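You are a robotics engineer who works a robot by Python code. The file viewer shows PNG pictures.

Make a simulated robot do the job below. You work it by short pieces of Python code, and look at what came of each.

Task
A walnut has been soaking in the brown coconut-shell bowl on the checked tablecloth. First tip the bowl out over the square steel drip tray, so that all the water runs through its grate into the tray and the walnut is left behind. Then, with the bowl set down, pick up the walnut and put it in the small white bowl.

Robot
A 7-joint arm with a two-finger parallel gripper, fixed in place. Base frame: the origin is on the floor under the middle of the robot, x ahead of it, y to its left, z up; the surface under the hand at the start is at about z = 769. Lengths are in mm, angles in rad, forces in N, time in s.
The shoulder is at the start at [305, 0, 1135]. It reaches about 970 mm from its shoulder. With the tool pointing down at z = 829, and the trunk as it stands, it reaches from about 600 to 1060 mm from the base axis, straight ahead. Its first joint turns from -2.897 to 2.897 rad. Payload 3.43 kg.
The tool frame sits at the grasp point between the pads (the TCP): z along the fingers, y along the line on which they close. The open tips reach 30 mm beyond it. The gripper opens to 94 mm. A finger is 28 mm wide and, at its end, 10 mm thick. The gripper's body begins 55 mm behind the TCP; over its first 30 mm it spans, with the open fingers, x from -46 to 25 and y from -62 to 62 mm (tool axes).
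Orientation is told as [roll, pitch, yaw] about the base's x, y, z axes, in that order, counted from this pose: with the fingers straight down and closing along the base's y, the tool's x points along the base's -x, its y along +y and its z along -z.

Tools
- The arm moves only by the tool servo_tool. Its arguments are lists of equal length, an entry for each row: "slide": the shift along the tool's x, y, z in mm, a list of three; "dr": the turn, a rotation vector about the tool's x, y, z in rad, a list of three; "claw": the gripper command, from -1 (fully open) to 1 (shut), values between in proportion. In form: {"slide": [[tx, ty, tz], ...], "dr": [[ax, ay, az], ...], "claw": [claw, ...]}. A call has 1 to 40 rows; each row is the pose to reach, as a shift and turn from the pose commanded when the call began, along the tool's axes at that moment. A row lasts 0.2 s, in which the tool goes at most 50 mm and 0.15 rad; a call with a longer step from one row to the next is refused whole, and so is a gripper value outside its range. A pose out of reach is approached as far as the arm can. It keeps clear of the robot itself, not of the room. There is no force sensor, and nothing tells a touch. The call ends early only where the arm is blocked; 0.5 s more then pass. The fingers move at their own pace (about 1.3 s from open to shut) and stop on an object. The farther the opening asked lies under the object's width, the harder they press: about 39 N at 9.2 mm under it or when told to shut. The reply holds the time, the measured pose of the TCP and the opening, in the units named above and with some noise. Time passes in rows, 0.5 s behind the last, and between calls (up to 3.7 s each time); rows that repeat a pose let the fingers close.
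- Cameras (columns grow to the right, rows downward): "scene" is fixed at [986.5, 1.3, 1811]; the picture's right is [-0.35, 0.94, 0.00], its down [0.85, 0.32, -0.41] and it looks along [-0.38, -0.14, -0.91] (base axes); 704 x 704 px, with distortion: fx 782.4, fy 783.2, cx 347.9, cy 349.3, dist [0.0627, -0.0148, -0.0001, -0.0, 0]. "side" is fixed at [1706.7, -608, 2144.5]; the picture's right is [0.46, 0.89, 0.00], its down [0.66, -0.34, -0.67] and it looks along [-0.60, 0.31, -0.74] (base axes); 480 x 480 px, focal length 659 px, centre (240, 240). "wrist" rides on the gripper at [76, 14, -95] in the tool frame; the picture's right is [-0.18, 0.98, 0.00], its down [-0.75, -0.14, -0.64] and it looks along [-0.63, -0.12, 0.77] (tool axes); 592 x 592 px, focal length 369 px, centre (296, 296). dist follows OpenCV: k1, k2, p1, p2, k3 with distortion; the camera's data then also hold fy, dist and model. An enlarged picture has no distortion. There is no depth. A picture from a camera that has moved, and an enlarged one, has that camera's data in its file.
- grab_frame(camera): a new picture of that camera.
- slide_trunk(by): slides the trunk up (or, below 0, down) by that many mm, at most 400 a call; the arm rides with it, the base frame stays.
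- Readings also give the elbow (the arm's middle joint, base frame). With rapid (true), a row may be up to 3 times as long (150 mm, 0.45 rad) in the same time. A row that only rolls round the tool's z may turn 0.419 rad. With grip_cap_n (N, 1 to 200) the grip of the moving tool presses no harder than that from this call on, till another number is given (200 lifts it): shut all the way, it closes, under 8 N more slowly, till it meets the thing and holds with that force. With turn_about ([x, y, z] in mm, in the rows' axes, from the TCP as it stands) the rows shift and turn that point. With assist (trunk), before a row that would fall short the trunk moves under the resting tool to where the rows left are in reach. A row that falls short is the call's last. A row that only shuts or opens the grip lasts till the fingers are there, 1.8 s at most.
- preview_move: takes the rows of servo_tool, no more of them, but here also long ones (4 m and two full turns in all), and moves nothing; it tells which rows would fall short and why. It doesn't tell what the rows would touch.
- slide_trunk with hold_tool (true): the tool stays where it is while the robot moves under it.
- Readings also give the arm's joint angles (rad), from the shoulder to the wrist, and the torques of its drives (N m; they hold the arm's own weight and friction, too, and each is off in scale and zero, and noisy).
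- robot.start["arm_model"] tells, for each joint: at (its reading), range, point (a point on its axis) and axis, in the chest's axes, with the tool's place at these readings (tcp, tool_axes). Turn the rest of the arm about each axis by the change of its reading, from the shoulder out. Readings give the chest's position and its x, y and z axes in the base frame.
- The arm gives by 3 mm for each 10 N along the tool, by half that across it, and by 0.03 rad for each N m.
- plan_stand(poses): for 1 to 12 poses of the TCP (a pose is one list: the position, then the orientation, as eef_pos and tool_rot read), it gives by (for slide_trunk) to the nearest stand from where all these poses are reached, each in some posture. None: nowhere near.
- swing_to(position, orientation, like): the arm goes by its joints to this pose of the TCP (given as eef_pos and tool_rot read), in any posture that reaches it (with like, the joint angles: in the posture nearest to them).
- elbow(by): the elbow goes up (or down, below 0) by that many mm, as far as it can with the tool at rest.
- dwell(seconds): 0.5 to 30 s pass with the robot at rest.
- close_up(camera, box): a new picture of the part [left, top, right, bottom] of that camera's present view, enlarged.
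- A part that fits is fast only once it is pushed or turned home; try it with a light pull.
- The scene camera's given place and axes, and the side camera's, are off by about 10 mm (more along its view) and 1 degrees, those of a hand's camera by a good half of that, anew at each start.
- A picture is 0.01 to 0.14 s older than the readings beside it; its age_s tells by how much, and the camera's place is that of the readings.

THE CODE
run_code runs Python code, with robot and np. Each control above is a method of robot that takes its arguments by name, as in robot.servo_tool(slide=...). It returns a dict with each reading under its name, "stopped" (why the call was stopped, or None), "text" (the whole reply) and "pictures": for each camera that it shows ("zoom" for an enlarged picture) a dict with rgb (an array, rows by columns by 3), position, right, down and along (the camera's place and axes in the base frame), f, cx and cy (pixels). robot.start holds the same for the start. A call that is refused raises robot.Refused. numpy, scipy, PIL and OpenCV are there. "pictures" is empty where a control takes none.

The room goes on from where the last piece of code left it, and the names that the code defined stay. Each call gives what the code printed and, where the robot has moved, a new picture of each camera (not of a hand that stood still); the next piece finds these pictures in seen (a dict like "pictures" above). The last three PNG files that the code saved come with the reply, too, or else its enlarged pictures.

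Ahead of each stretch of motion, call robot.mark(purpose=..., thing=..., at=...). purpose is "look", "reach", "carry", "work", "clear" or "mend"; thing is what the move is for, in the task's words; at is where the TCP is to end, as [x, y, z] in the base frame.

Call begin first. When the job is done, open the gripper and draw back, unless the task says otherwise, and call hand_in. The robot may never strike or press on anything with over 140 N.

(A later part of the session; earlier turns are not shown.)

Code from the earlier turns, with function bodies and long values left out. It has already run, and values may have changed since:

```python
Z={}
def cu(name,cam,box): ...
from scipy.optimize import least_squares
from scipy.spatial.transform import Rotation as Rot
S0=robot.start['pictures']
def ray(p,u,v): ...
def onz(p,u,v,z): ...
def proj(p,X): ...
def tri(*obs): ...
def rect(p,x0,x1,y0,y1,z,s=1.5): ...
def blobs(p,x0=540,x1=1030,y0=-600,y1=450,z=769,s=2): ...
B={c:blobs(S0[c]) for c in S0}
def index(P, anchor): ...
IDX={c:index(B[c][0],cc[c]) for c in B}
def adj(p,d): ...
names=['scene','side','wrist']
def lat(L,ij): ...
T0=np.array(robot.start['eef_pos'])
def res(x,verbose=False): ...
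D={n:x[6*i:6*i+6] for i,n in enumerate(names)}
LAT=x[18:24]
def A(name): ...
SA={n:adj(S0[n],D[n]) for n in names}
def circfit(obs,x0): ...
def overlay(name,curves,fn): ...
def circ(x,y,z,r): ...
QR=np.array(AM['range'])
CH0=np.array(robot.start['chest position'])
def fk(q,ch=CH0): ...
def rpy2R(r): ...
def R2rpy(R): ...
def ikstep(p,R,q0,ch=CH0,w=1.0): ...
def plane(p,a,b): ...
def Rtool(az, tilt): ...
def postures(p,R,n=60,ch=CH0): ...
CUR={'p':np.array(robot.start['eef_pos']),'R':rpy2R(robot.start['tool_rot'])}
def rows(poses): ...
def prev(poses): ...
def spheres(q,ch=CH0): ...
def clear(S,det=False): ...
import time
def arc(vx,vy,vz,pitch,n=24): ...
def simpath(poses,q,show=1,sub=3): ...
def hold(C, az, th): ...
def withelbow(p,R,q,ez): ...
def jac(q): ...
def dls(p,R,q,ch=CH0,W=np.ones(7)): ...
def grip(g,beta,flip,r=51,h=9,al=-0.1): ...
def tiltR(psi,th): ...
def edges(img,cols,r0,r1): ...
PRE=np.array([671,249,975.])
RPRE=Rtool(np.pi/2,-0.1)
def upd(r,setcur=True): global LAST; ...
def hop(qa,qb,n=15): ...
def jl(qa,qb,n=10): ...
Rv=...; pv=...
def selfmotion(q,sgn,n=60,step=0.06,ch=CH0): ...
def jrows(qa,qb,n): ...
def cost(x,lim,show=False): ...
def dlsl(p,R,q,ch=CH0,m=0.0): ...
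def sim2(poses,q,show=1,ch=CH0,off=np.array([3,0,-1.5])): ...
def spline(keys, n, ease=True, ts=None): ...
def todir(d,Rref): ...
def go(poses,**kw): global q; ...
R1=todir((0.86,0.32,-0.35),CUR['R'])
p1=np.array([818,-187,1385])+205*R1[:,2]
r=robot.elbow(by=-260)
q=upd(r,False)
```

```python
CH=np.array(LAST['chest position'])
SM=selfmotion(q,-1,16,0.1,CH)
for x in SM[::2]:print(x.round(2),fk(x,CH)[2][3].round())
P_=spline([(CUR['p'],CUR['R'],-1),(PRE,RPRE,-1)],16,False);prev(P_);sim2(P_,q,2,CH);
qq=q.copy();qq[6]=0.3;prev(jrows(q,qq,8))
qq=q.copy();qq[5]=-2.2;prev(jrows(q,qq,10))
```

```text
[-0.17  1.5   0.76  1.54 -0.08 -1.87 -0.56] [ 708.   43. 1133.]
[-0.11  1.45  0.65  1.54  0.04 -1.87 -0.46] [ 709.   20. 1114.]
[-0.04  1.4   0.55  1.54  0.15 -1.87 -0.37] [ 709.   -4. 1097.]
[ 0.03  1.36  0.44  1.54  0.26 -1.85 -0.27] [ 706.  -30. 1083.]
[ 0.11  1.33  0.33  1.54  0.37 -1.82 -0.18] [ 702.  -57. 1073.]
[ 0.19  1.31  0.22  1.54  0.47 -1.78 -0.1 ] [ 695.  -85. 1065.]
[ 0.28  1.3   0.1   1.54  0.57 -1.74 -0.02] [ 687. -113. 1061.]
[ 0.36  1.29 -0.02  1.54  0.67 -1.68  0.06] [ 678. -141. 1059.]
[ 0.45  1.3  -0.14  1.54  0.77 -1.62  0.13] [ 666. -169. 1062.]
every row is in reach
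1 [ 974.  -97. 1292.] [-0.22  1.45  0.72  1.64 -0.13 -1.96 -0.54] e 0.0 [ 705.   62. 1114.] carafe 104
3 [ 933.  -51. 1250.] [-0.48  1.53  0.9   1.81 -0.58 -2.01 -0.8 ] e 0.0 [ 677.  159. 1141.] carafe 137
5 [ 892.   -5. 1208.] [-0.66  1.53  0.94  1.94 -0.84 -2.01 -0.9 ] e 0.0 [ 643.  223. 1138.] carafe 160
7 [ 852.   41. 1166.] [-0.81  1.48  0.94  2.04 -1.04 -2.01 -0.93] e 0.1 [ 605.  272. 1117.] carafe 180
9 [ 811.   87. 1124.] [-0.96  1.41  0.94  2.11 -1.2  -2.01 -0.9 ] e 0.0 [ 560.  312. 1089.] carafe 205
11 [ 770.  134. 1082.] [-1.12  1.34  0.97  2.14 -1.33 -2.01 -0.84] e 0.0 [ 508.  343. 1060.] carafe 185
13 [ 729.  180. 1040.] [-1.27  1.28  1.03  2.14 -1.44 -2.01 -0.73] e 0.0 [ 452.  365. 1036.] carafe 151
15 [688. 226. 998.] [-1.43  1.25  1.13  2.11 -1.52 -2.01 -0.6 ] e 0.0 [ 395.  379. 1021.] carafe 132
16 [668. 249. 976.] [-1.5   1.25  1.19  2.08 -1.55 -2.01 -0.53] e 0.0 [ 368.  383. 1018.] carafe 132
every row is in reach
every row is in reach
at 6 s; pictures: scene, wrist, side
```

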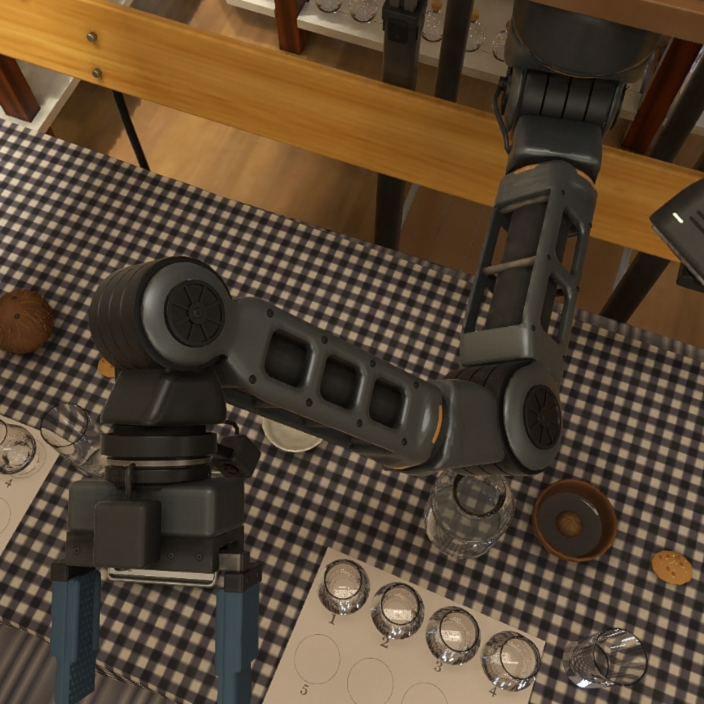

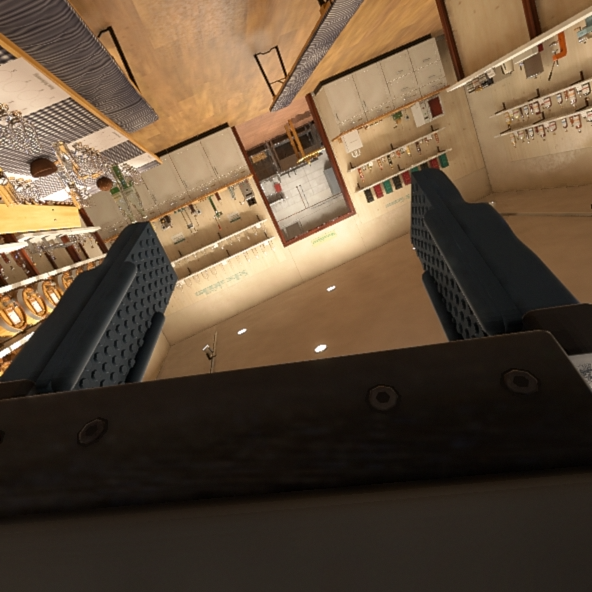

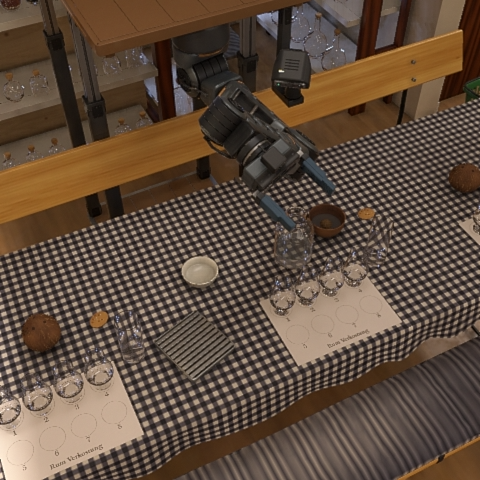

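```python
r=robot.elbow(by=-72);q=upd(r,False);print(r['text'])
```

```text
{'stopped': None, 't': 6.8, 'eef_pos': [998.7, -119.4, 1312.3], 'tool_rot': [0.571, -1.133, -0.262], 'width': 94.0, 'joint angles': [-0.171, 1.501, 0.757, 1.538, -0.079, -1.873, -0.56], 'elbow': [708.0, 42.2, 1131.7], 'chest position': [307.2, 0.6, 1131.1]}
t: 6.8
eef_pos: [998.7, -119.4, 1312.3]
tool_rot: [0.571, -1.133, -0.262]
width: 94.0
joint angles: [-0.171, 1.501, 0.757, 1.538, -0.079, -1.873, -0.56]
joint torques: [-0.03, 25.24, -6.87, 2.27, 0.88, 0.75, 0.0]
elbow: [708.0, 42.2, 1131.7]
trunk travel left (down, up): [-248.0, 242.0]
chest position: [307.2, 0.6, 1131.1]
chest axes: [[1.0, 0.0, -0.0017], [0.0, 1.0, -0.0001], [0.0017, 0.0001, 1.0]]
at 7 s; pictures: scene, wrist, side
```

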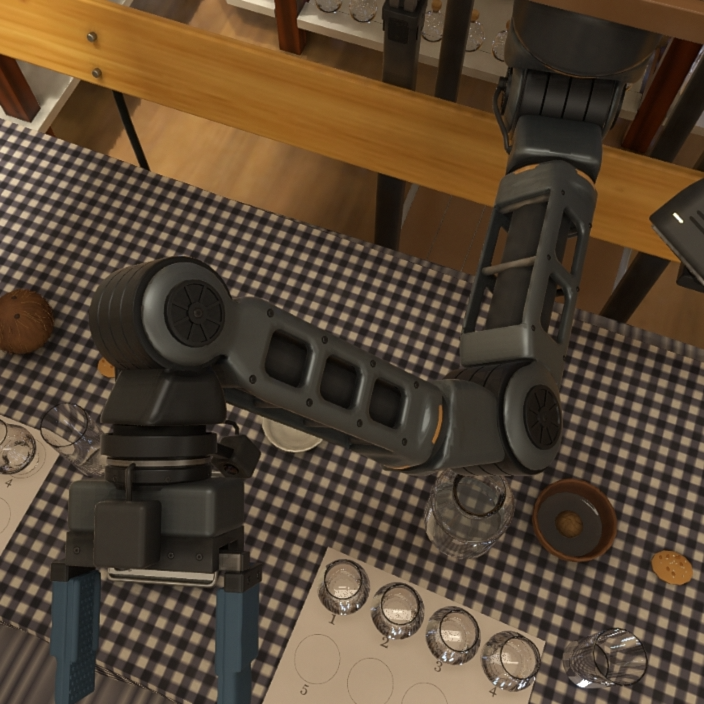

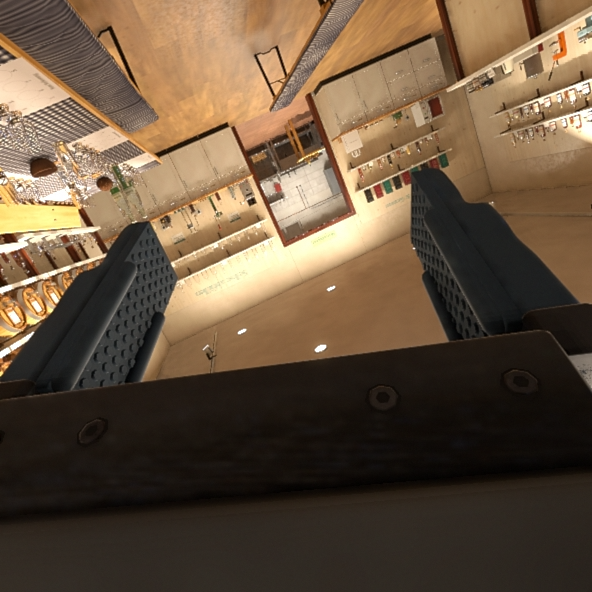

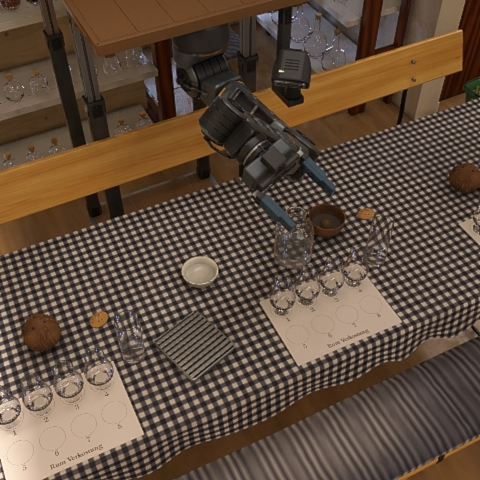

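```python
def wkey(W,d,s,c):
    Rm=CUR['R']@Rot.from_rotvec(Rot.from_matrix(CUR['R'].T@RPRE).as_rotvec()*s).as_matrix()
    R=todir(d,Rm);return (np.array(W)+205*R[:,2],R,c)
print(CUR['R'][:,2])
for k1 in [((805,-120,1385),(0.58,0.62,-0.53),0.3),((805,-140,1385),(0.62,0.65,-0.44),0.25),((790,-80,1380),(0.5,0.62,-0.6),0.35)]:
    K=[(CUR['p'],CUR['R'],-1),wkey(*k1,-0.6),(PRE,RPRE,0.25)]
    P_=spline(K,20,False);prev(P_);Q=sim2(P_,q,2,CH);print(min(clear(spheres(x,CH)[:-1]) for x in Q))
```

```text
[ 0.876  0.326 -0.356]
would fall short: row 6, 7, 8, 9, 10, 11, 12, 13, 14, 15, 16, 17, 18, 19, 20 (row 6: the arm would meet the robot's body; short by 8.0 mm and 0.017 rad; another posture of the arm reaches the last pose; with assist the robot looks for a place from which the rows are in reach)
1 [ 981.  -94. 1309.] [-0.2   1.51  0.77  1.56 -0.07 -1.99 -0.54] e 0.0 [ 707.   54. 1137.] carafe 127
3 [ 953.  -43. 1297.] [-0.48  1.86  1.21  1.59 -0.69 -2.   -0.95] e 0.0 [ 662.  144. 1259.] carafe 248
5 [ 924.    3. 1280.] [-0.6   1.97  1.31  1.66 -0.94 -2.01 -1.05] e 0.0 [ 629.  178. 1299.] carafe 283
7 [ 893.   43. 1258.] [-0.73  1.99  1.3   1.74 -1.1  -2.01 -1.09] e 0.0 [ 603.  214. 1305.] carafe 294
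9 [ 861.   82. 1231.] [-0.85  1.96  1.28  1.83 -1.22 -2.01 -1.1 ] e 0.0 [ 577.  252. 1297.] carafe 301
11 [ 829.  118. 1197.] [-0.97  1.9   1.24  1.91 -1.31 -2.01 -1.09] e 0.0 [ 550.  290. 1274.] carafe 278
13 [ 795.  153. 1158.] [-1.09  1.81  1.22  1.99 -1.38 -1.99 -1.05] e 0.0 [ 518.  327. 1241.] carafe 243
15 [ 760.  185. 1113.] [-1.21  1.7   1.2   2.06 -1.45 -1.96 -0.97] e 0.0 [ 478.  360. 1199.] carafe 207
17 [ 724.  213. 1062.] [-1.35  1.57  1.21  2.1  -1.5  -1.91 -0.84] e 0.0 [ 431.  385. 1147.] carafe 170
19 [ 687.  238. 1006.] [-1.48  1.43  1.25  2.1  -1.57 -1.88 -0.65] e 0.0 [ 379.  396. 1088.] carafe 140
20 [668. 249. 976.] [-1.54  1.36  1.28  2.08 -1.61 -1.88 -0.53] e 0.0 [ 354.  395. 1058.] carafe 132
127.35841212171158
would fall short: row 7, 8, 9, 10, 11, 12, 13, 14, 15, 16, 17, 18, 19, 20 (row 7: the arm would meet the robot's body; short by 24.0 mm and 0.052 rad; another posture of the arm reaches the last pose; with assist the robot looks for a place from which the rows are in reach)
1 [ 981.  -93. 1312.] [-0.2   1.52  0.79  1.56 -0.05 -1.98 -0.54] e 0.0 [ 706.   54. 1139.] carafe 129
3 [ 952.  -42. 1305.] [-0.48  1.9   1.26  1.59 -0.67 -2.   -0.99] e 0.0 [ 658.  141. 1273.] carafe 258
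5 [ 922.    2. 1294.] [-0.6   2.    1.34  1.67 -0.91 -2.01 -1.08] e 0.0 [ 625.  174. 1310.] carafe 289
7 [ 891.   43. 1276.] [-0.73  2.02  1.32  1.75 -1.06 -2.01 -1.12] e 0.0 [ 597.  211. 1318.] carafe 301
9 [ 859.   82. 1250.] [-0.85  2.    1.28  1.84 -1.18 -2.01 -1.13] e 0.0 [ 570.  248. 1312.] carafe 308
11 [ 827.  119. 1216.] [-0.98  1.94  1.24  1.93 -1.27 -2.01 -1.12] e 0.0 [ 544.  287. 1290.] carafe 291
13 [ 793.  154. 1175.] [-1.1   1.85  1.21  2.02 -1.35 -1.99 -1.09] e 0.0 [ 513.  325. 1257.] carafe 256
15 [ 759.  185. 1126.] [-1.22  1.74  1.2   2.09 -1.42 -1.95 -1.01] e 0.0 [ 474.  359. 1213.] carafe 217
17 [ 723.  214. 1071.] [-1.36  1.6   1.21  2.13 -1.48 -1.9  -0.87] e 0.0 [ 427.  386. 1158.] carafe 176
19 [ 687.  238. 1010.] [-1.49  1.45  1.25  2.12 -1.57 -1.87 -0.66] e 0.0 [ 376.  397. 1095.] carafe 142
20 [668. 249. 976.] [-1.54  1.37  1.29  2.08 -1.62 -1.86 -0.53] e 0.0 [ 353.  396. 1063.] carafe 132
129.14973350216428
would fall short: row 6, 7, 8, 9, 10, 11, 12, 13, 14, 15, 16, 17, 18, 19, 20 (row 6: the arm would meet the robot's body; short by 22.0 mm and 0.052 rad; another posture of the arm reaches the last pose; with assist the robot looks for a place from which the rows are in reach)
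1 [ 979.  -92. 1309.] [-0.2   1.51  0.77  1.57 -0.08 -1.99 -0.53] e 0.0 [ 706.   56. 1136.] carafe 126
3 [ 949.  -39. 1295.] [-0.49  1.83  1.17  1.62 -0.69 -2.01 -0.93] e 0.0 [ 661.  151. 1252.] carafe 245
5 [ 918.   10. 1277.] [-0.63  1.96  1.29  1.68 -0.96 -2.01 -1.03] e 0.0 [ 625.  188. 1295.] carafe 282
7 [ 886.   52. 1255.] [-0.75  2.    1.31  1.76 -1.13 -2.01 -1.08] e 0.0 [ 596.  221. 1308.] carafe 298
9 [ 854.   90. 1229.] [-0.87  1.98  1.29  1.84 -1.25 -2.01 -1.09] e 0.0 [ 569.  257. 1301.] carafe 302
11 [ 821.  126. 1195.] [-0.99  1.91  1.25  1.93 -1.33 -2.01 -1.07] e 0.0 [ 542.  294. 1278.] carafe 275
13 [ 788.  160. 1156.] [-1.11  1.82  1.22  2.01 -1.4  -1.99 -1.03] e 0.0 [ 510.  331. 1245.] carafe 241
15 [ 754.  190. 1111.] [-1.24  1.71  1.21  2.07 -1.46 -1.95 -0.95] e 0.0 [ 470.  363. 1203.] carafe 206
17 [ 720.  217. 1061.] [-1.36  1.58  1.22  2.11 -1.52 -1.9  -0.82] e 0.0 [ 425.  387. 1151.] carafe 170
19 [ 686.  240. 1006.] [-1.49  1.44  1.26  2.1  -1.58 -1.87 -0.63] e 0.0 [ 376.  397. 1093.] carafe 141
20 [668. 249. 976.] [-1.55  1.37  1.29  2.08 -1.62 -1.86 -0.53] e 0.0 [ 353.  396. 1063.] carafe 132
126.08712795397878
at 7 s; pictures: scene, wrist, side
```

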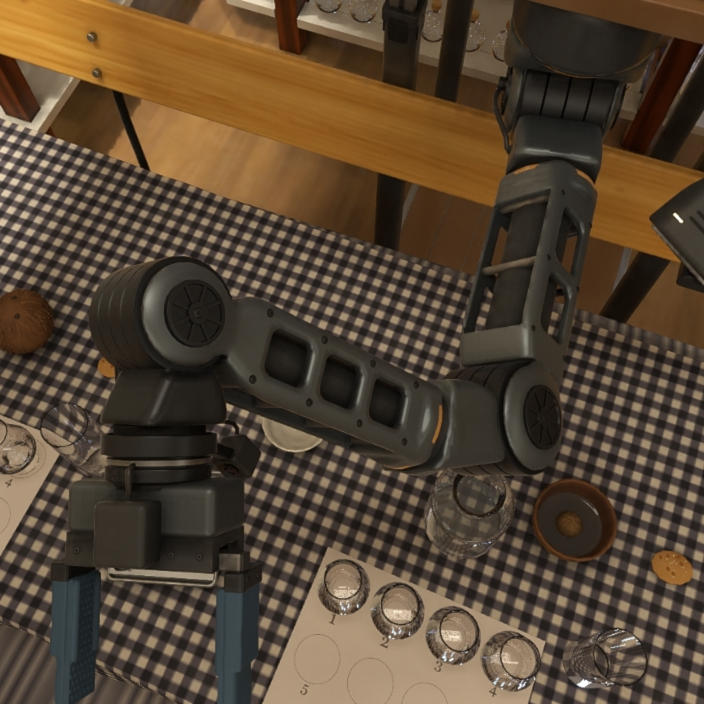

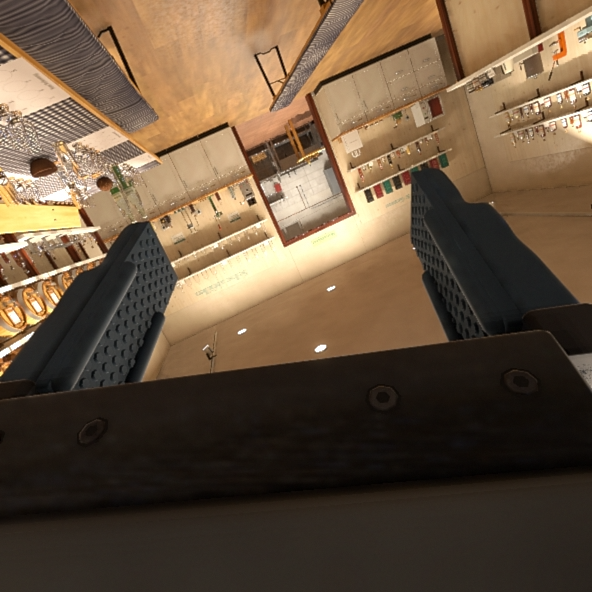

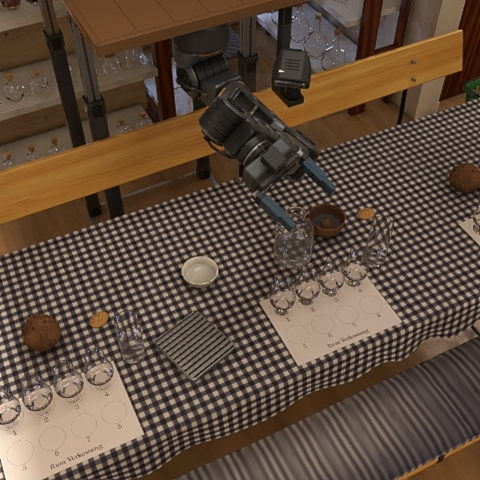

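```python
qL=selfmotion(q,+1,1,0.1,CH)[-1]
out=[];t0=time.time();rng=np.random.default_rng(1)
W0=fk(q,CH)[2][5]+[3,0,-1.5];d0=CUR['R'][:,2]
while time.time()-t0<40:
    W=W0+rng.uniform([-60,-60,-60],[80,120,60]);d=d0+rng.uniform(-0.45,0.45,3);s=rng.uniform(0,0.6)
    K=[(CUR['p'],CUR['R'],-1),wkey(W,d,s,-0.6),(PRE,RPRE,0.25)];P_=spline(K,16,False)
    Q=sim2(P_,q,0,CH)
    if Q[-1,2]<0:
        Q2=sim2(P_,qL,0,CH)
        L=np.linalg.norm(K[1][0]-K[0][0])+np.linalg.norm(K[2][0]-K[1][0])
        out.append([*W,*(d/np.linalg.norm(d)),s,min(clear(spheres(x,CH)[:-1]) for x in Q[:-2]),Q2[-1,2],L,np.abs(np.diff(Q,axis=0)).max()])
out=np.array(out);print(len(out));print(out[np.argsort(out[:,9])][:25].round(2) if len(out) else '')
```

```text
27
[[ 775.63 -166.03 1338.85    0.87    0.42   -0.27    0.04  -56.47    1.19  598.26    0.3 ]
 [ 837.35 -212.81 1336.61    0.69    0.64   -0.34    0.47   25.05    1.28  600.19    0.52]
 [ 797.16 -194.32 1337.41    0.9     0.38   -0.21    0.02  -60.48   -1.29  600.38    0.38]
 [ 788.1  -173.88 1339.38    0.86    0.48   -0.17    0.    -62.14   -1.29  603.77    0.26]
 [ 825.93 -230.38 1392.52    0.69    0.62   -0.38    0.1   100.56    1.32  607.33    0.29]
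 [ 819.47 -209.48 1362.      0.8     0.57   -0.21    0.02  -11.96   -1.29  609.02    0.21]
 [ 830.48 -239.44 1337.97    0.76    0.55   -0.35    0.     43.75    1.26  618.66    0.41]
 [ 770.95 -158.29 1351.22    0.84    0.51   -0.15    0.18  -29.82   -1.29  619.54    0.2 ]
 [ 865.37 -209.79 1336.72    0.61    0.79   -0.11    0.12  -43.19   -1.29  625.22    0.31]
 [ 829.77 -228.59 1387.27    0.8     0.54   -0.27    0.18   68.41    1.19  626.71    0.2 ]
 [ 805.62 -104.65 1332.26    0.69    0.67   -0.27    0.31  -54.24    1.19  627.29    0.21]
 [ 768.7  -137.37 1355.87    0.63    0.73   -0.25    0.27    4.56    1.33  630.25    0.56]
 [ 801.81 -176.51 1345.85    0.6     0.8    -0.03    0.28  -35.68   -1.29  648.47    0.44]
 [ 870.53 -155.87 1352.79    0.59    0.8    -0.15    0.11  -34.49   -1.29  658.98    0.26]
 [ 799.23 -237.78 1354.27    0.78    0.63    0.02    0.01   -7.78   -1.29  659.89    0.27]
 [ 836.33 -127.67 1339.48    0.58    0.81   -0.07    0.5   -51.98   -1.29  662.16    0.28]
 [ 824.52 -146.26 1393.43    0.61    0.77   -0.21    0.18   18.31    1.27  669.27    0.4 ]
 [ 774.49 -181.92 1351.43    0.67    0.74    0.08    0.41  -29.7    -1.29  675.14    0.29]
 [ 765.55 -229.71 1350.88    0.93    0.37   -0.02    0.03   15.15   -1.29  681.58    0.27]
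 [ 785.84 -203.4  1410.13    0.84    0.53   -0.11    0.39   59.42    1.19  696.49    0.23]
 [ 774.71 -239.23 1405.82    0.89    0.42   -0.18    0.35   96.89    1.19  710.06    0.22]
 [ 827.1   -80.45 1356.1     0.64    0.77    0.01    0.32  -40.97   -1.29  714.82    0.3 ]
 [ 830.9  -120.29 1372.94    0.67    0.74    0.05    0.14  -28.73   -1.29  720.17    0.31]
 [ 781.11 -208.48 1385.91    0.63    0.77    0.09    0.45   12.75   -1.29  721.53    0.34]
 [ 845.67 -178.29 1409.91    0.56    0.83   -0.04    0.08   18.32   -1.29  723.24    0.24]]
at 7 s; pictures: none, as the robot has not moved
```

```python
SM=selfmotion(q,-1,26,0.1,CH)
for x in SM[14::2]:
    Q=sim2(spline([(CUR['p'],CUR['R'],-1),(PRE,RPRE,0.25)],16,False),x,0,CH)
    print(x.round(2),fk(x,CH)[2][3].round(),{k:round(float(v)) for k,v in hop(q,x).items() if np.isscalar(v)},Q[-1].round(2),round(min(clear(spheres(y,CH)[:-1]) for y in Q[:-2])))
```

```text
[ 0.36  1.29 -0.02  1.54  0.67 -1.68  0.06] [ 678. -141. 1059.] {'dev': 49, 'dev2': 49, 'sink': 0, 'len': 101, 'rot': 0, 'clr': 103, 'wz': 1419} [ 0.27  1.37 -1.29  2.08  1.55 -2.    1.78] 81
[ 0.45  1.3  -0.14  1.54  0.77 -1.62  0.13] [ 666. -169. 1062.] {'dev': 64, 'dev2': 64, 'sink': 0, 'len': 132, 'rot': 0, 'clr': 110, 'wz': 1429} [ 0.27  1.37 -1.29  2.08  1.55 -2.    1.78] 105
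[ 0.54  1.32 -0.26  1.54  0.86 -1.55  0.2 ] [ 653. -196. 1068.] {'dev': 81, 'dev2': 81, 'sink': 0, 'len': 169, 'rot': 0, 'clr': 115, 'wz': 1440} [ 0.27  1.37 -1.29  2.08  1.55 -2.    1.78] 128
[ 0.62  1.34 -0.38  1.54  0.94 -1.47  0.26] [ 639. -222. 1077.] {'dev': 101, 'dev2': 101, 'sink': 0, 'len': 210, 'rot': 1, 'clr': 120, 'wz': 1452} [ 0.27  1.37 -1.29  2.08  1.55 -2.    1.78] 128
[ 0.71  1.38 -0.5   1.54  1.03 -1.39  0.31] [ 623. -247. 1091.] {'dev': 122, 'dev2': 122, 'sink': 0, 'len': 257, 'rot': 1, 'clr': 123, 'wz': 1465} [ 0.27  1.37 -1.29  2.08  1.55 -2.    1.78] 128
[ 0.79  1.43 -0.62  1.54  1.11 -1.3   0.36] [ 607. -269. 1108.] {'dev': 145, 'dev2': 145, 'sink': 0, 'len': 310, 'rot': 1, 'clr': 125, 'wz': 1479} [ 0.27  1.37 -1.29  2.08  1.55 -2.    1.78] 128
[ 0.86  1.49 -0.74  1.54  1.19 -1.21  0.41] [ 589. -288. 1129.] {'dev': 171, 'dev2': 171, 'sink': 0, 'len': 369, 'rot': 1, 'clr': 125, 'wz': 1495} [ 0.28  1.41 -1.32  2.08  1.57 -1.96  1.78] 139
at 7 s; pictures: none, as the robot has not moved
```

```python
like=SM[18]
try:
    r=robot.swing_to(position=CUR['p'].round(1).tolist(),orientation=R2rpy(CUR['R']).round(4).tolist(),like=like.round(3).tolist());q=upd(r,False)
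except robot.Refused as e:print('refused',e)
```

```text
{'stopped': None, 't': 11.9, 'eef_pos': [997.8, -119.6, 1312.1], 'tool_rot': [0.578, -1.134, -0.265], 'width': 94.0, 'joint angles': [1.147, 2.016, -1.403, 1.541, 1.815, -0.536, 0.463], 'elbow': [488.9, -314.2, 1313.1], 'chest position': [307.0, -0.0, 1131.0]}
at 12 s; pictures: scene, wrist, side
```

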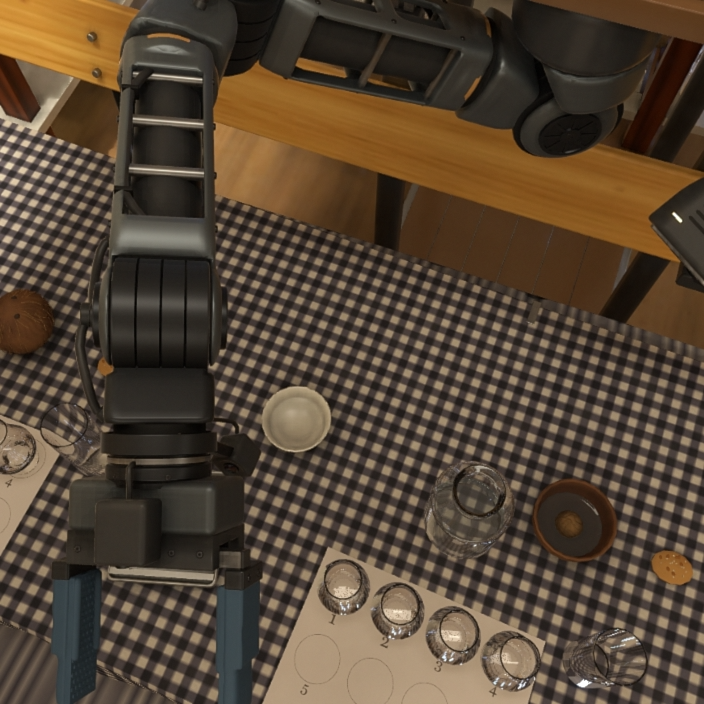

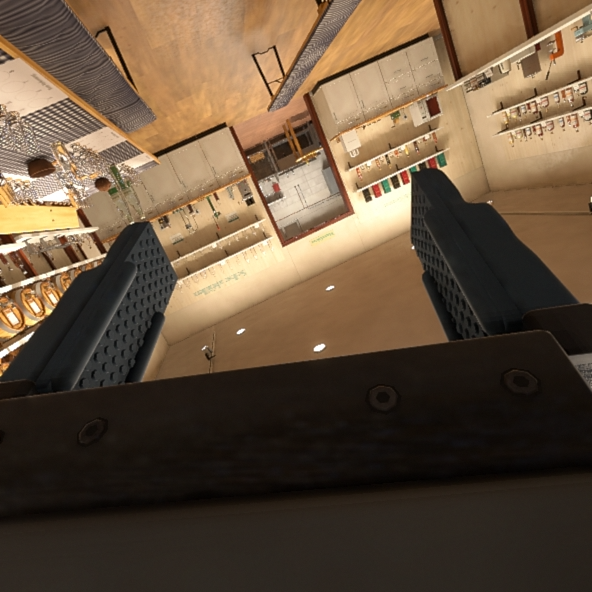

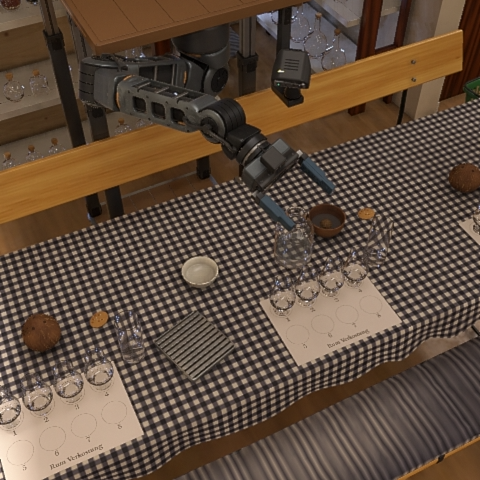

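```python
CH=np.array(LAST['chest position'])
PRE=np.array([671,253,925.])
K=[(CUR['p'],CUR['R'],-1),(np.array([700,215,1040.]),Rot.from_rotvec([0.05,-0.12,0]).as_matrix()@RPRE,0.2),(PRE,RPRE,0.25)]
P_=spline(K,20);t=prev(P_);Q=sim2(P_,q,2,CH)
mc=min(clear(spheres(x,CH)) for x in Q);print(mc)
if 'every row' in t and mc>50:
    robot.mark(purpose='reach',thing='brown coconut-shell bowl',at=PRE.tolist())
    go(P_)
```

```text
every row is in reach
1 [ 982. -107. 1312.] [ 1.17  2.06 -1.41  1.59  1.81 -0.56  0.53] e 0.0 [ 480. -308. 1328.] table 360
3 [ 946.  -68. 1304.] [ 1.19  2.16 -1.41  1.69  1.82 -0.64  0.67] e 0.1 [ 464. -292. 1363.] carafe 356
5 [ 902.  -20. 1287.] [ 1.16  2.16 -1.31  1.8   1.76 -0.88  0.85] e 0.0 [ 471. -286. 1366.] carafe 341
7 [ 854.   33. 1257.] [ 1.08  2.16 -1.25  1.91  1.76 -1.1   1.01] e 0.2 [ 492. -271. 1368.] carafe 327
9 [ 807.   86. 1214.] [ 0.96  2.16 -1.27  1.99  1.79 -1.25  1.18] e 0.1 [ 524. -246. 1367.] carafe 303
11 [ 764.  134. 1162.] [ 0.81  2.16 -1.34  2.06  1.84 -1.33  1.34] e 0.0 [ 561. -211. 1365.] carafe 264
13 [ 729.  176. 1106.] [ 0.64  2.15 -1.47  2.1   1.88 -1.34  1.48] e 0.0 [ 596. -169. 1357.] carafe 215
15 [ 702.  209. 1052.] [ 0.49  2.1  -1.59  2.11  1.89 -1.33  1.59] e 0.0 [ 630. -129. 1337.] carafe 173
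17 [683. 233. 996.] [ 0.37  2.03 -1.71  2.1   1.86 -1.31  1.67] e 0.0 [ 658.  -95. 1307.] carafe 136
19 [671. 248. 944.] [ 0.28  1.95 -1.81  2.09  1.8  -1.28  1.71] e 0.0 [ 678.  -69. 1274.] carafe 108
20 [668. 253. 927.] [ 0.26  1.92 -1.84  2.08  1.78 -1.27  1.73] e 0.0 [ 684.  -61. 1262.] carafe 101
93.26636396037732
{'stopped': None, 't': 17.3, 'eef_pos': [670.9, 252.7, 925.8], 'tool_rot': [-0.101, -0.003, -0.003], 'width': 34.8, 'joint angles': [0.304, 1.655, -1.639, 2.075, 1.628, -1.569, 1.768], 'elbow': [698.9, -84.6, 1165.8], 'chest position': [306.9, 0.1, 1132.7]}
err [-0.1 -0.3  0.8] [-0.001 -0.003 -0.003]
at 17 s; pictures: scene, wrist, side
```

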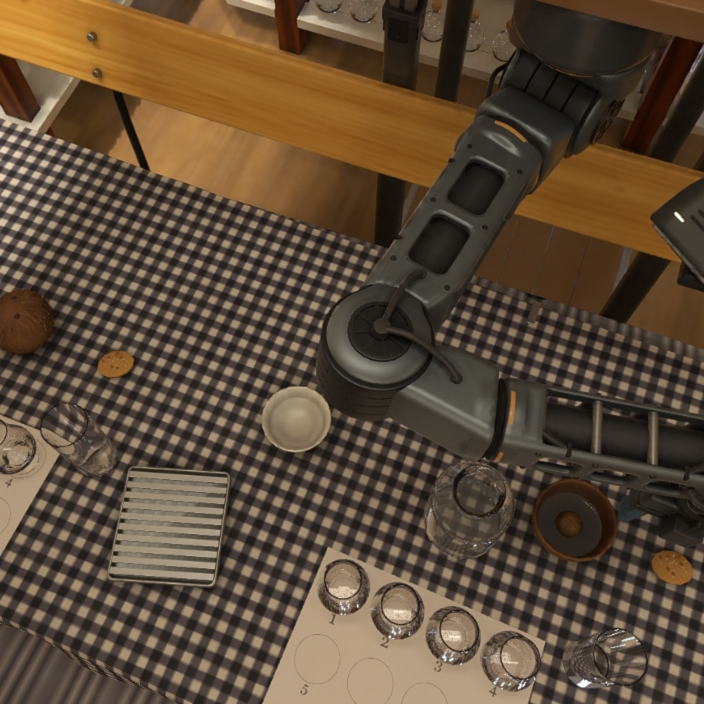

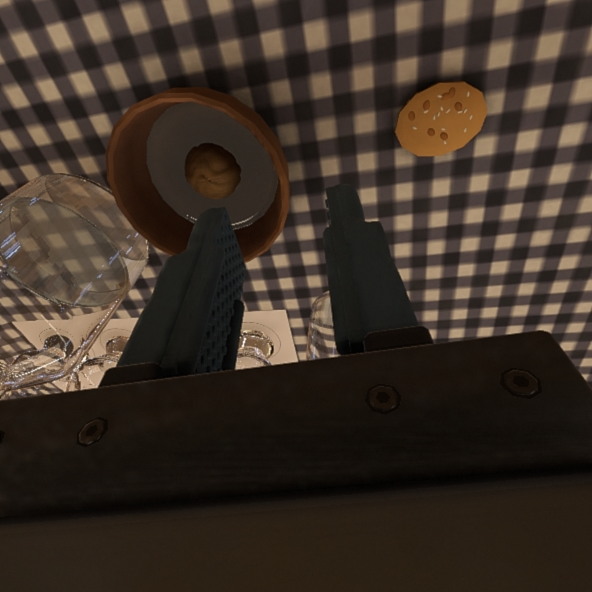

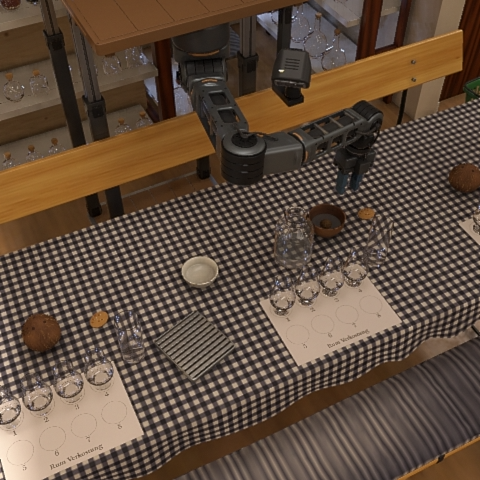

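```python
WV=[dict(pic=S0['wrist'],p=np.array(robot.start['eef_pos']),R=rpy2R(robot.start['tool_rot']),ij=IDX['wrist'][0][IDX['wrist'][1]],uv=B['wrist'][1][IDX['wrist'][1]])]
def wadj(pic,R,dw):
    return adj(pic,np.r_[R@dw[:3],R@dw[3:]])
DW=np.r_[WV[0]['R'].T@D['wrist'][:3],WV[0]['R'].T@D['wrist'][3:]]
def addview(pic,r,box,tol=0.2):
    R=rpy2R(r['tool_rot']);pa=wadj(pic,R,DW)
    P,uv=blobs(pa,*box,z=LAT[5])
    c,s=np.cos(LAT[2]),np.sin(LAT[2]);d=P[:,:2]-LAT[:2];ij=np.c_[(c*d[:,0]+s*d[:,1])/LAT[3],(-s*d[:,0]+c*d[:,1])/LAT[4]]
    e=ij-np.round(ij);m=np.median(e,0);ok=(np.abs(e-m).max(1)<tol)&(uv.min(1)>15)&(uv.max(1)<577)
    print('n',ok.sum(),len(ok),'median off',m*24.5)
    WV.append(dict(pic=pic,p=np.array(r['eef_pos']),R=R,ij=np.round(ij[ok]),uv=uv[ok]))
addview(seen['wrist'],LAST,(540,900,0,520))
cu('w_bowl','wrist',[90,70,310,290]);RW1=rpy2R(LAST['tool_rot']);PW1=np.array(LAST['eef_pos'])
def bundle():
    global D,DW,LAT,SA,DV
    def res(x,verbose=False):
        Dd={'scene':x[0:6],'side':x[6:12]};dw=x[12:18];L=x[18:24];b=x[24:27];dv=x[27:].reshape(-1,6);r=[]
        for n in Dd:
            ij,ok=IDX[n];e=(proj(adj(S0[n],Dd[n]),lat(L,ij[ok]))-B[n][1][ok])
            if verbose:print(n,np.sqrt((e**2).mean()))
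            r+=list(e.ravel()/0.8)+list(Dd[n][:3]/9)+list(Dd[n][3:]/0.012)
        r+=list(dw[:3]/4)+list(dw[3:]/0.007)
        for v,d in zip(WV,dv):
            e=proj(adj(wadj(v['pic'],v['R'],dw),d),lat(L,v['ij']))-v['uv'];r+=list(e.ravel()/1.0)+list(d[:3]/0.7)+list(d[3:]/0.002)
            if verbose:print('w',np.sqrt((e**2).mean()),d)
        r.append((L[5]-769)/1.5)
        sc=adj(Z['sc_fing'],Dd['scene']);si=adj(Z['si_fing'],Dd['side'])
        for cam,X,uv,sg in [(sc,T0+[5,-52,-30],(128,398),12),(sc,T0+[5,52,-30],(556,547),12),(si,T0+[6,-52,-30],(135,438),8),(si,T0+[6,52,-30],(381,350),8),
            (sc,T0+[b[0],-b[1],b[2]],(108,266),2),(sc,T0+[b[0],b[1],b[2]],(464,387),2),(si,T0+[b[0],-b[1],b[2]],(163,264),2),(si,T0+[b[0],b[1],b[2]],(356,197),2)]:
            r+=list((proj(cam,X)[0]-uv)/sg)
        return np.array(r)
    x=least_squares(res,np.r_[D['scene'],D['side'],DW,LAT,16.5,39.6,64.7,np.zeros(6*len(WV))],loss='soft_l1',x_scale='jac').x;res(x,True)
    D['scene'],D['side'],DW,LAT=x[:6],x[6:12],x[12:18],x[18:24];DV=x[27:].reshape(-1,6);print(x[:24].reshape(4,6))
    D['wrist']=np.r_[WV[0]['R']@DW[:3],WV[0]['R']@DW[3:]];SA={n:adj(S0[n],D[n]) for n in names}
bundle()
```

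```text
n 52 62 median off [ 1.23  -1.151]
w_bowl (592, 592, 3) {'position': array([ 593.9,  277.4, 1019.1]), 'right': array([ 0.187,  0.977, -0.099]), 'down': array([ 0.753, -0.078,  0.654]), 'along': array([ 0.631, -0.197, -0.75 ]), 'f': 993.0, 'cx': 554.3, 'cy': 608.1, 'age_s': 0.088}
scene 0.37973582538591055
side 0.1641754056570455
w 0.5187588290222221 [-0.019  0.028  0.598  0.    -0.     0.002]
w 0.5360124090823318 [ 0.01   0.012 -0.739 -0.    -0.    -0.003]
[[ -11.165   -2.944   15.461    0.001    0.003    0.007]
 [ -12.525   -2.512  -13.034    0.007    0.002    0.002]
 [   0.379    4.535    1.777   -0.006   -0.001    0.004]
 [ 777.734 -129.376   -0.024   24.422   24.37   769.446]]
at 17 s; pictures: w_bowl.png
```

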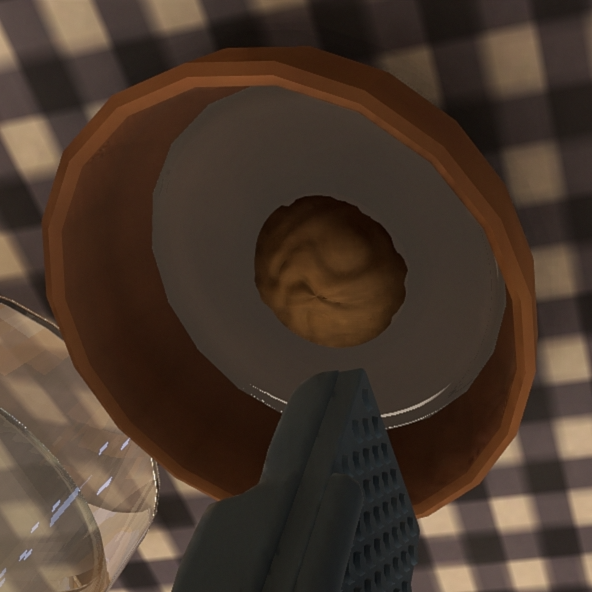

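```python
wb=wadj(Z['w_bowl'],RW1,DW)
def ellfit(obs,x0):
    def f(x):
        r=[]
        for p,pts in obs:
            for u,v in pts:
                X=onz(p,u,v,x[2]);a=np.arctan2(X[1]-x[1],X[0]-x[0]);r.append(np.hypot(X[0]-x[0],X[1]-x[1])-x[3]-x[4]*np.cos(2*a)-x[5]*np.sin(2*a))
        return r
    s=least_squares(f,list(x0)+[0,0]);return s.x,s.fun.round(1)
inner=[(wb,[(63,237),(78,175),(112,125),(180,91),(245,85),(320,96),(392,130),(452,180),(497,250),(515,325),(513,385),(495,438),(455,480),(190,477),(130,420),(85,350)]),
 (A('sc_bowl2'),[(150,290),(178,222),(228,175),(282,152),(342,146),(405,158),(465,192),(515,243),(548,305),(561,365),(551,428),(505,492),(440,538),(368,549),(298,536),(232,498),(178,428),(149,352)]),
 (A('si_bowl'),[(147,214),(166,176),(203,153),(245,147),(291,153),(330,176),(353,207),(356,237),(339,268),(306,288),(265,295),(217,290),(180,273)])]
print(ellfit(inner,[671,196,826,48]))
wat=[(wb,[(152,235),(160,165),(195,115),(175,325),(215,372),(420,421),(470,385),(497,335)]),(A('sc_bowl2'),[(160,290),(200,232),(280,205),(350,210),(420,242),(470,297),(495,377),(490,447),(450,512),(380,546)]),
 (A('si_bowl'),[(160,240),(185,213),(240,202),(290,212),(320,235),(333,262)])]
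print(ellfit(wat,[671,196,796,42]))
wp=wadj(seen['wrist'],RW1,DW);w=34.8
cur=[]
for sg in(-1,1):
    cur.append(np.array([PW1+RW1@np.array(v) for v in [(14,sg*w/2,-50),(14,sg*w/2,0),(7,sg*w/2,30),(-7,sg*w/2,30),(-14,sg*w/2,0),(-14,sg*w/2,-50)]]))
cu('w_f2','wrist',[150,160,400,410])
overlay(wadj(Z['w_f2'],RW1,DW),cur,'o1.png')
prof=[(826,50.5),(816,52.5),(806,51),(796,47),(786,41),(776,30),(769.5,18)]
overlay(wb,[circ(670.5,195,z,r) for z,r in prof],'o2.png');overlay('si_bowl',[circ(670.5,195,z,r) for z,r in prof],'o3.png')
```

```text
(array([671.629, 192.51 , 827.658,  47.891,  -0.218,  -0.275]), array([ 0.1,  0.6,  1.1,  0.4, -0.2, -0.1, -0.1,  0.1, -0.2, -0.8, -0.6,  0. , -0.4,  1. , -0.3, -0.4,  0.2,  0.4,  0.3,  0.4,  0.5,  0.7,  0.1, -0.3, -0.4,
       -0.2, -0.7, -2.3, -1.3, -1.1, -0.7, -0.4, -1.1, -0.1, -1.1, -2. , -1. , -0.5,  1.4,  1.3,  1.9,  2.1,  1.9,  1.2,  0.1,  0.3,  0.3]))
(array([671.671, 192.418, 797.349,  42.085,  -0.506,  -0.469]), array([-0.5,  0.4,  0.5,  0.6, -0. ,  0.1, -0.4, -1.2, -0.6,  1. ,  0.1,  0.2,  0.6,  0.2, -0.8, -0.2,  0.5,  0.2, -1.3, -0.1, -1. ,  0.5,  0.7,  0.9]))
w_f2 (592, 592, 3) {'position': array([ 593.9,  277.4, 1019.1]), 'right': array([ 0.187,  0.977, -0.099]), 'down': array([ 0.753, -0.078,  0.654]), 'along': array([ 0.631, -0.197, -0.75 ]), 'f': 873.8, 'cx': 345.7, 'cy': 322.0, 'age_s': 0.088}
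at 17 s; pictures: o1.png, o2.png, o3.png
```

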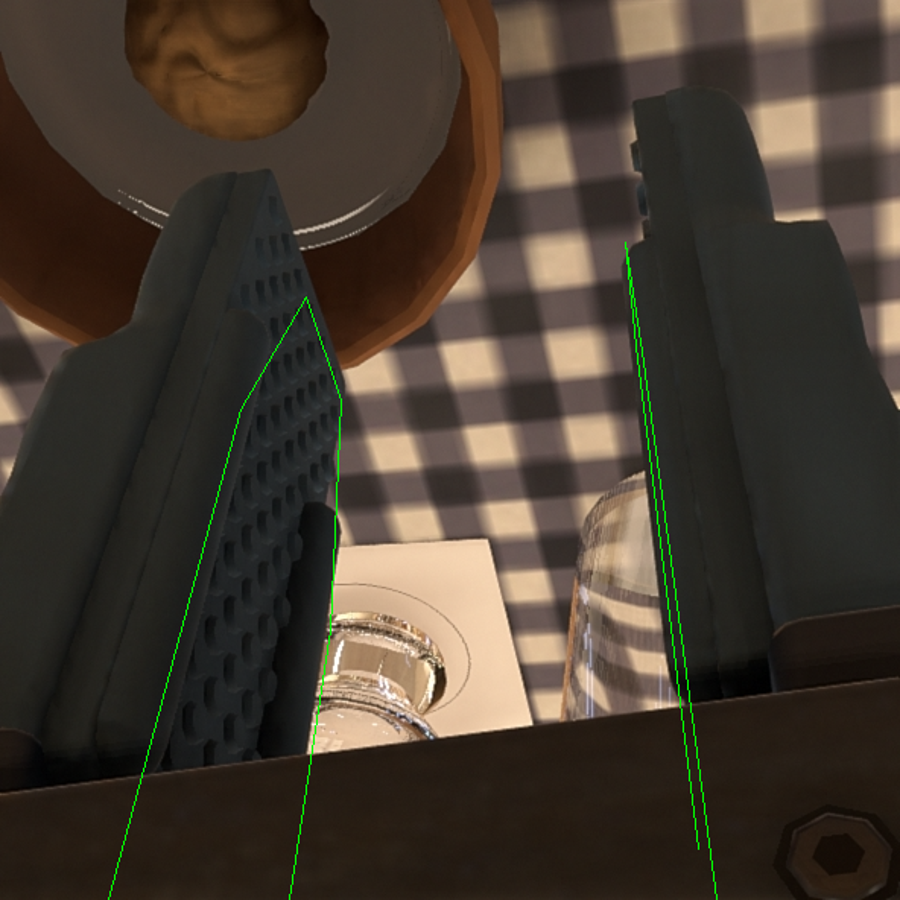

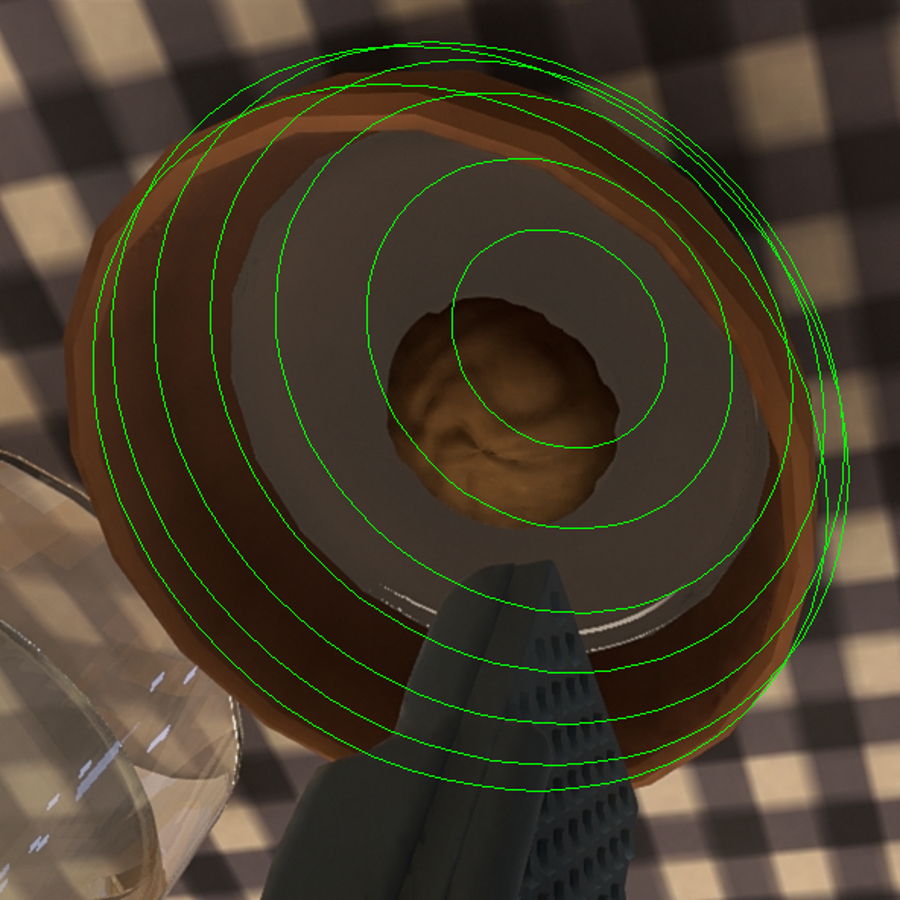

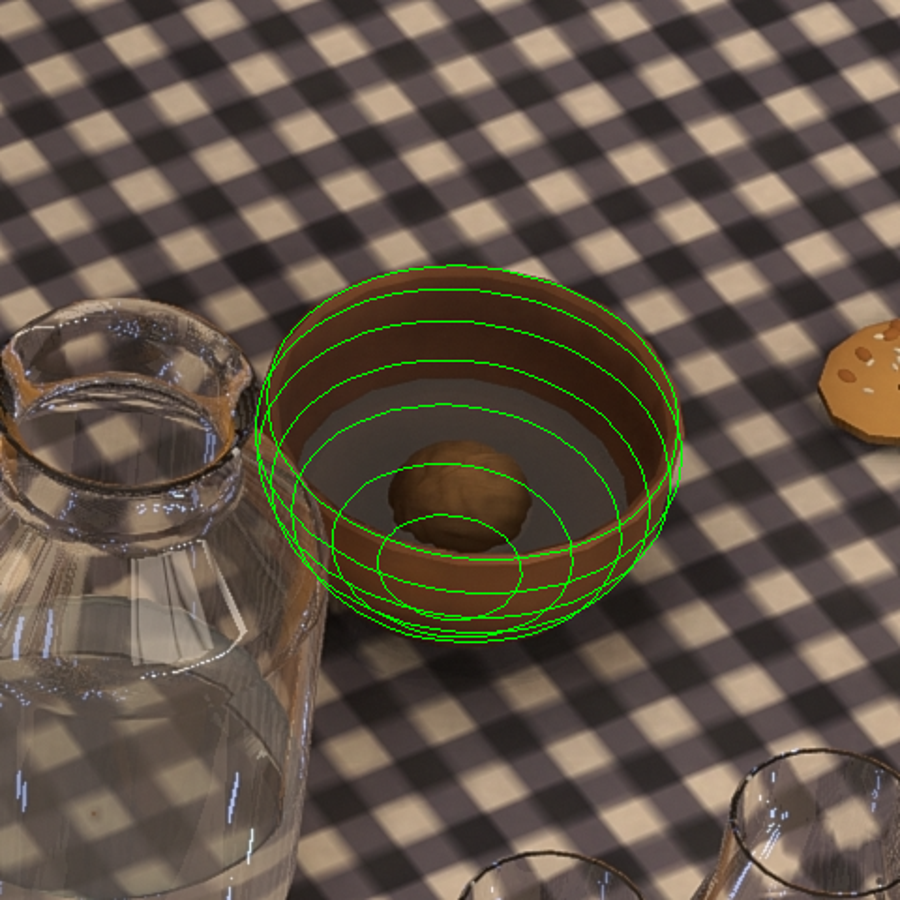

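```python
def toolcam(pic,p,R,dw=None):
    c=wadj(pic,R,DW if dw is None else dw);c['position']=R.T@(c['position']-p)
    for k in('right','down','along'):c[k]=R.T@c[k]
    return c
def sh(c,dy):c=dict(c);c['position']=c['position']+[0,dy,0];return c
for dw in (DW,np.zeros(6)):
    c0=toolcam(Z['w_fing'],WV[0]['p'],WV[0]['R'],dw);c00=toolcam(S0['wrist'],WV[0]['p'],WV[0]['R'],dw);c1=toolcam(Z['w_f2'],PW1,RW1,dw);c11=toolcam(WV[1]['pic'],PW1,RW1,dw)
    print(c1['position'],c1['along'])
    print('right tip',tri((sh(c0,-47),93,68),(sh(c1,-17.4),417,66)))
    print('left tip',tri((sh(c00,47),151,222),(sh(c1,17.4),179,113)))
    print('right step',tri((sh(c0,-47),322,157),(sh(c1,-17.4),544,146)))
cu('si_f2','side',[310,130,400,220]);cu('sc_f2','scene',[590,450,704,564]);
```

```text
[ 77.172  19.448 -93.745] [-0.63  -0.115  0.768]
right tip (array([20.129,  3.12 , 32.953]), [np.float64(0.7), np.float64(0.7)])
left tip (array([20.727,  0.877, 30.135]), [np.float64(0.8), np.float64(0.8)])
right step (array([21.251, 16.695,  1.506]), [np.float64(0.5), np.float64(0.5)])
[ 76.794  14.914 -95.521] [-0.63  -0.118  0.768]
right tip (array([19.874, -2.011, 31.417]), [np.float64(0.6), np.float64(0.6)])
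left tip (array([20.361, -4.148, 27.835]), [np.float64(0.9), np.float64(0.9)])
right step (array([21.003, 11.783,  0.073]), [np.float64(0.4), np.float64(0.4)])
si_f2 (480, 480, 3) {'position': array([1706.7, -608. , 2144.5]), 'right': array([0.459, 0.888, 0.   ]), 'down': array([ 0.659, -0.341, -0.67 ]), 'along': array([-0.595,  0.308, -0.742]), 'f': 3516.8, 'cx': -373.3, 'cy': 586.7, 'age_s': 0.088}
sc_f2 (704, 704, 3) {'position': array([ 986.5,    1.3, 1811. ]), 'right': array([-0.352,  0.936,  0.   ]), 'down': array([ 0.855,  0.321, -0.408]), 'along': array([-0.382, -0.143, -0.913]), 'f': 4875.8, 'cx': -1490.5, 'cy': -619.2, 'age_s': 0.081}
at 17 s; pictures: si_f2.png, sc_f2.png
```

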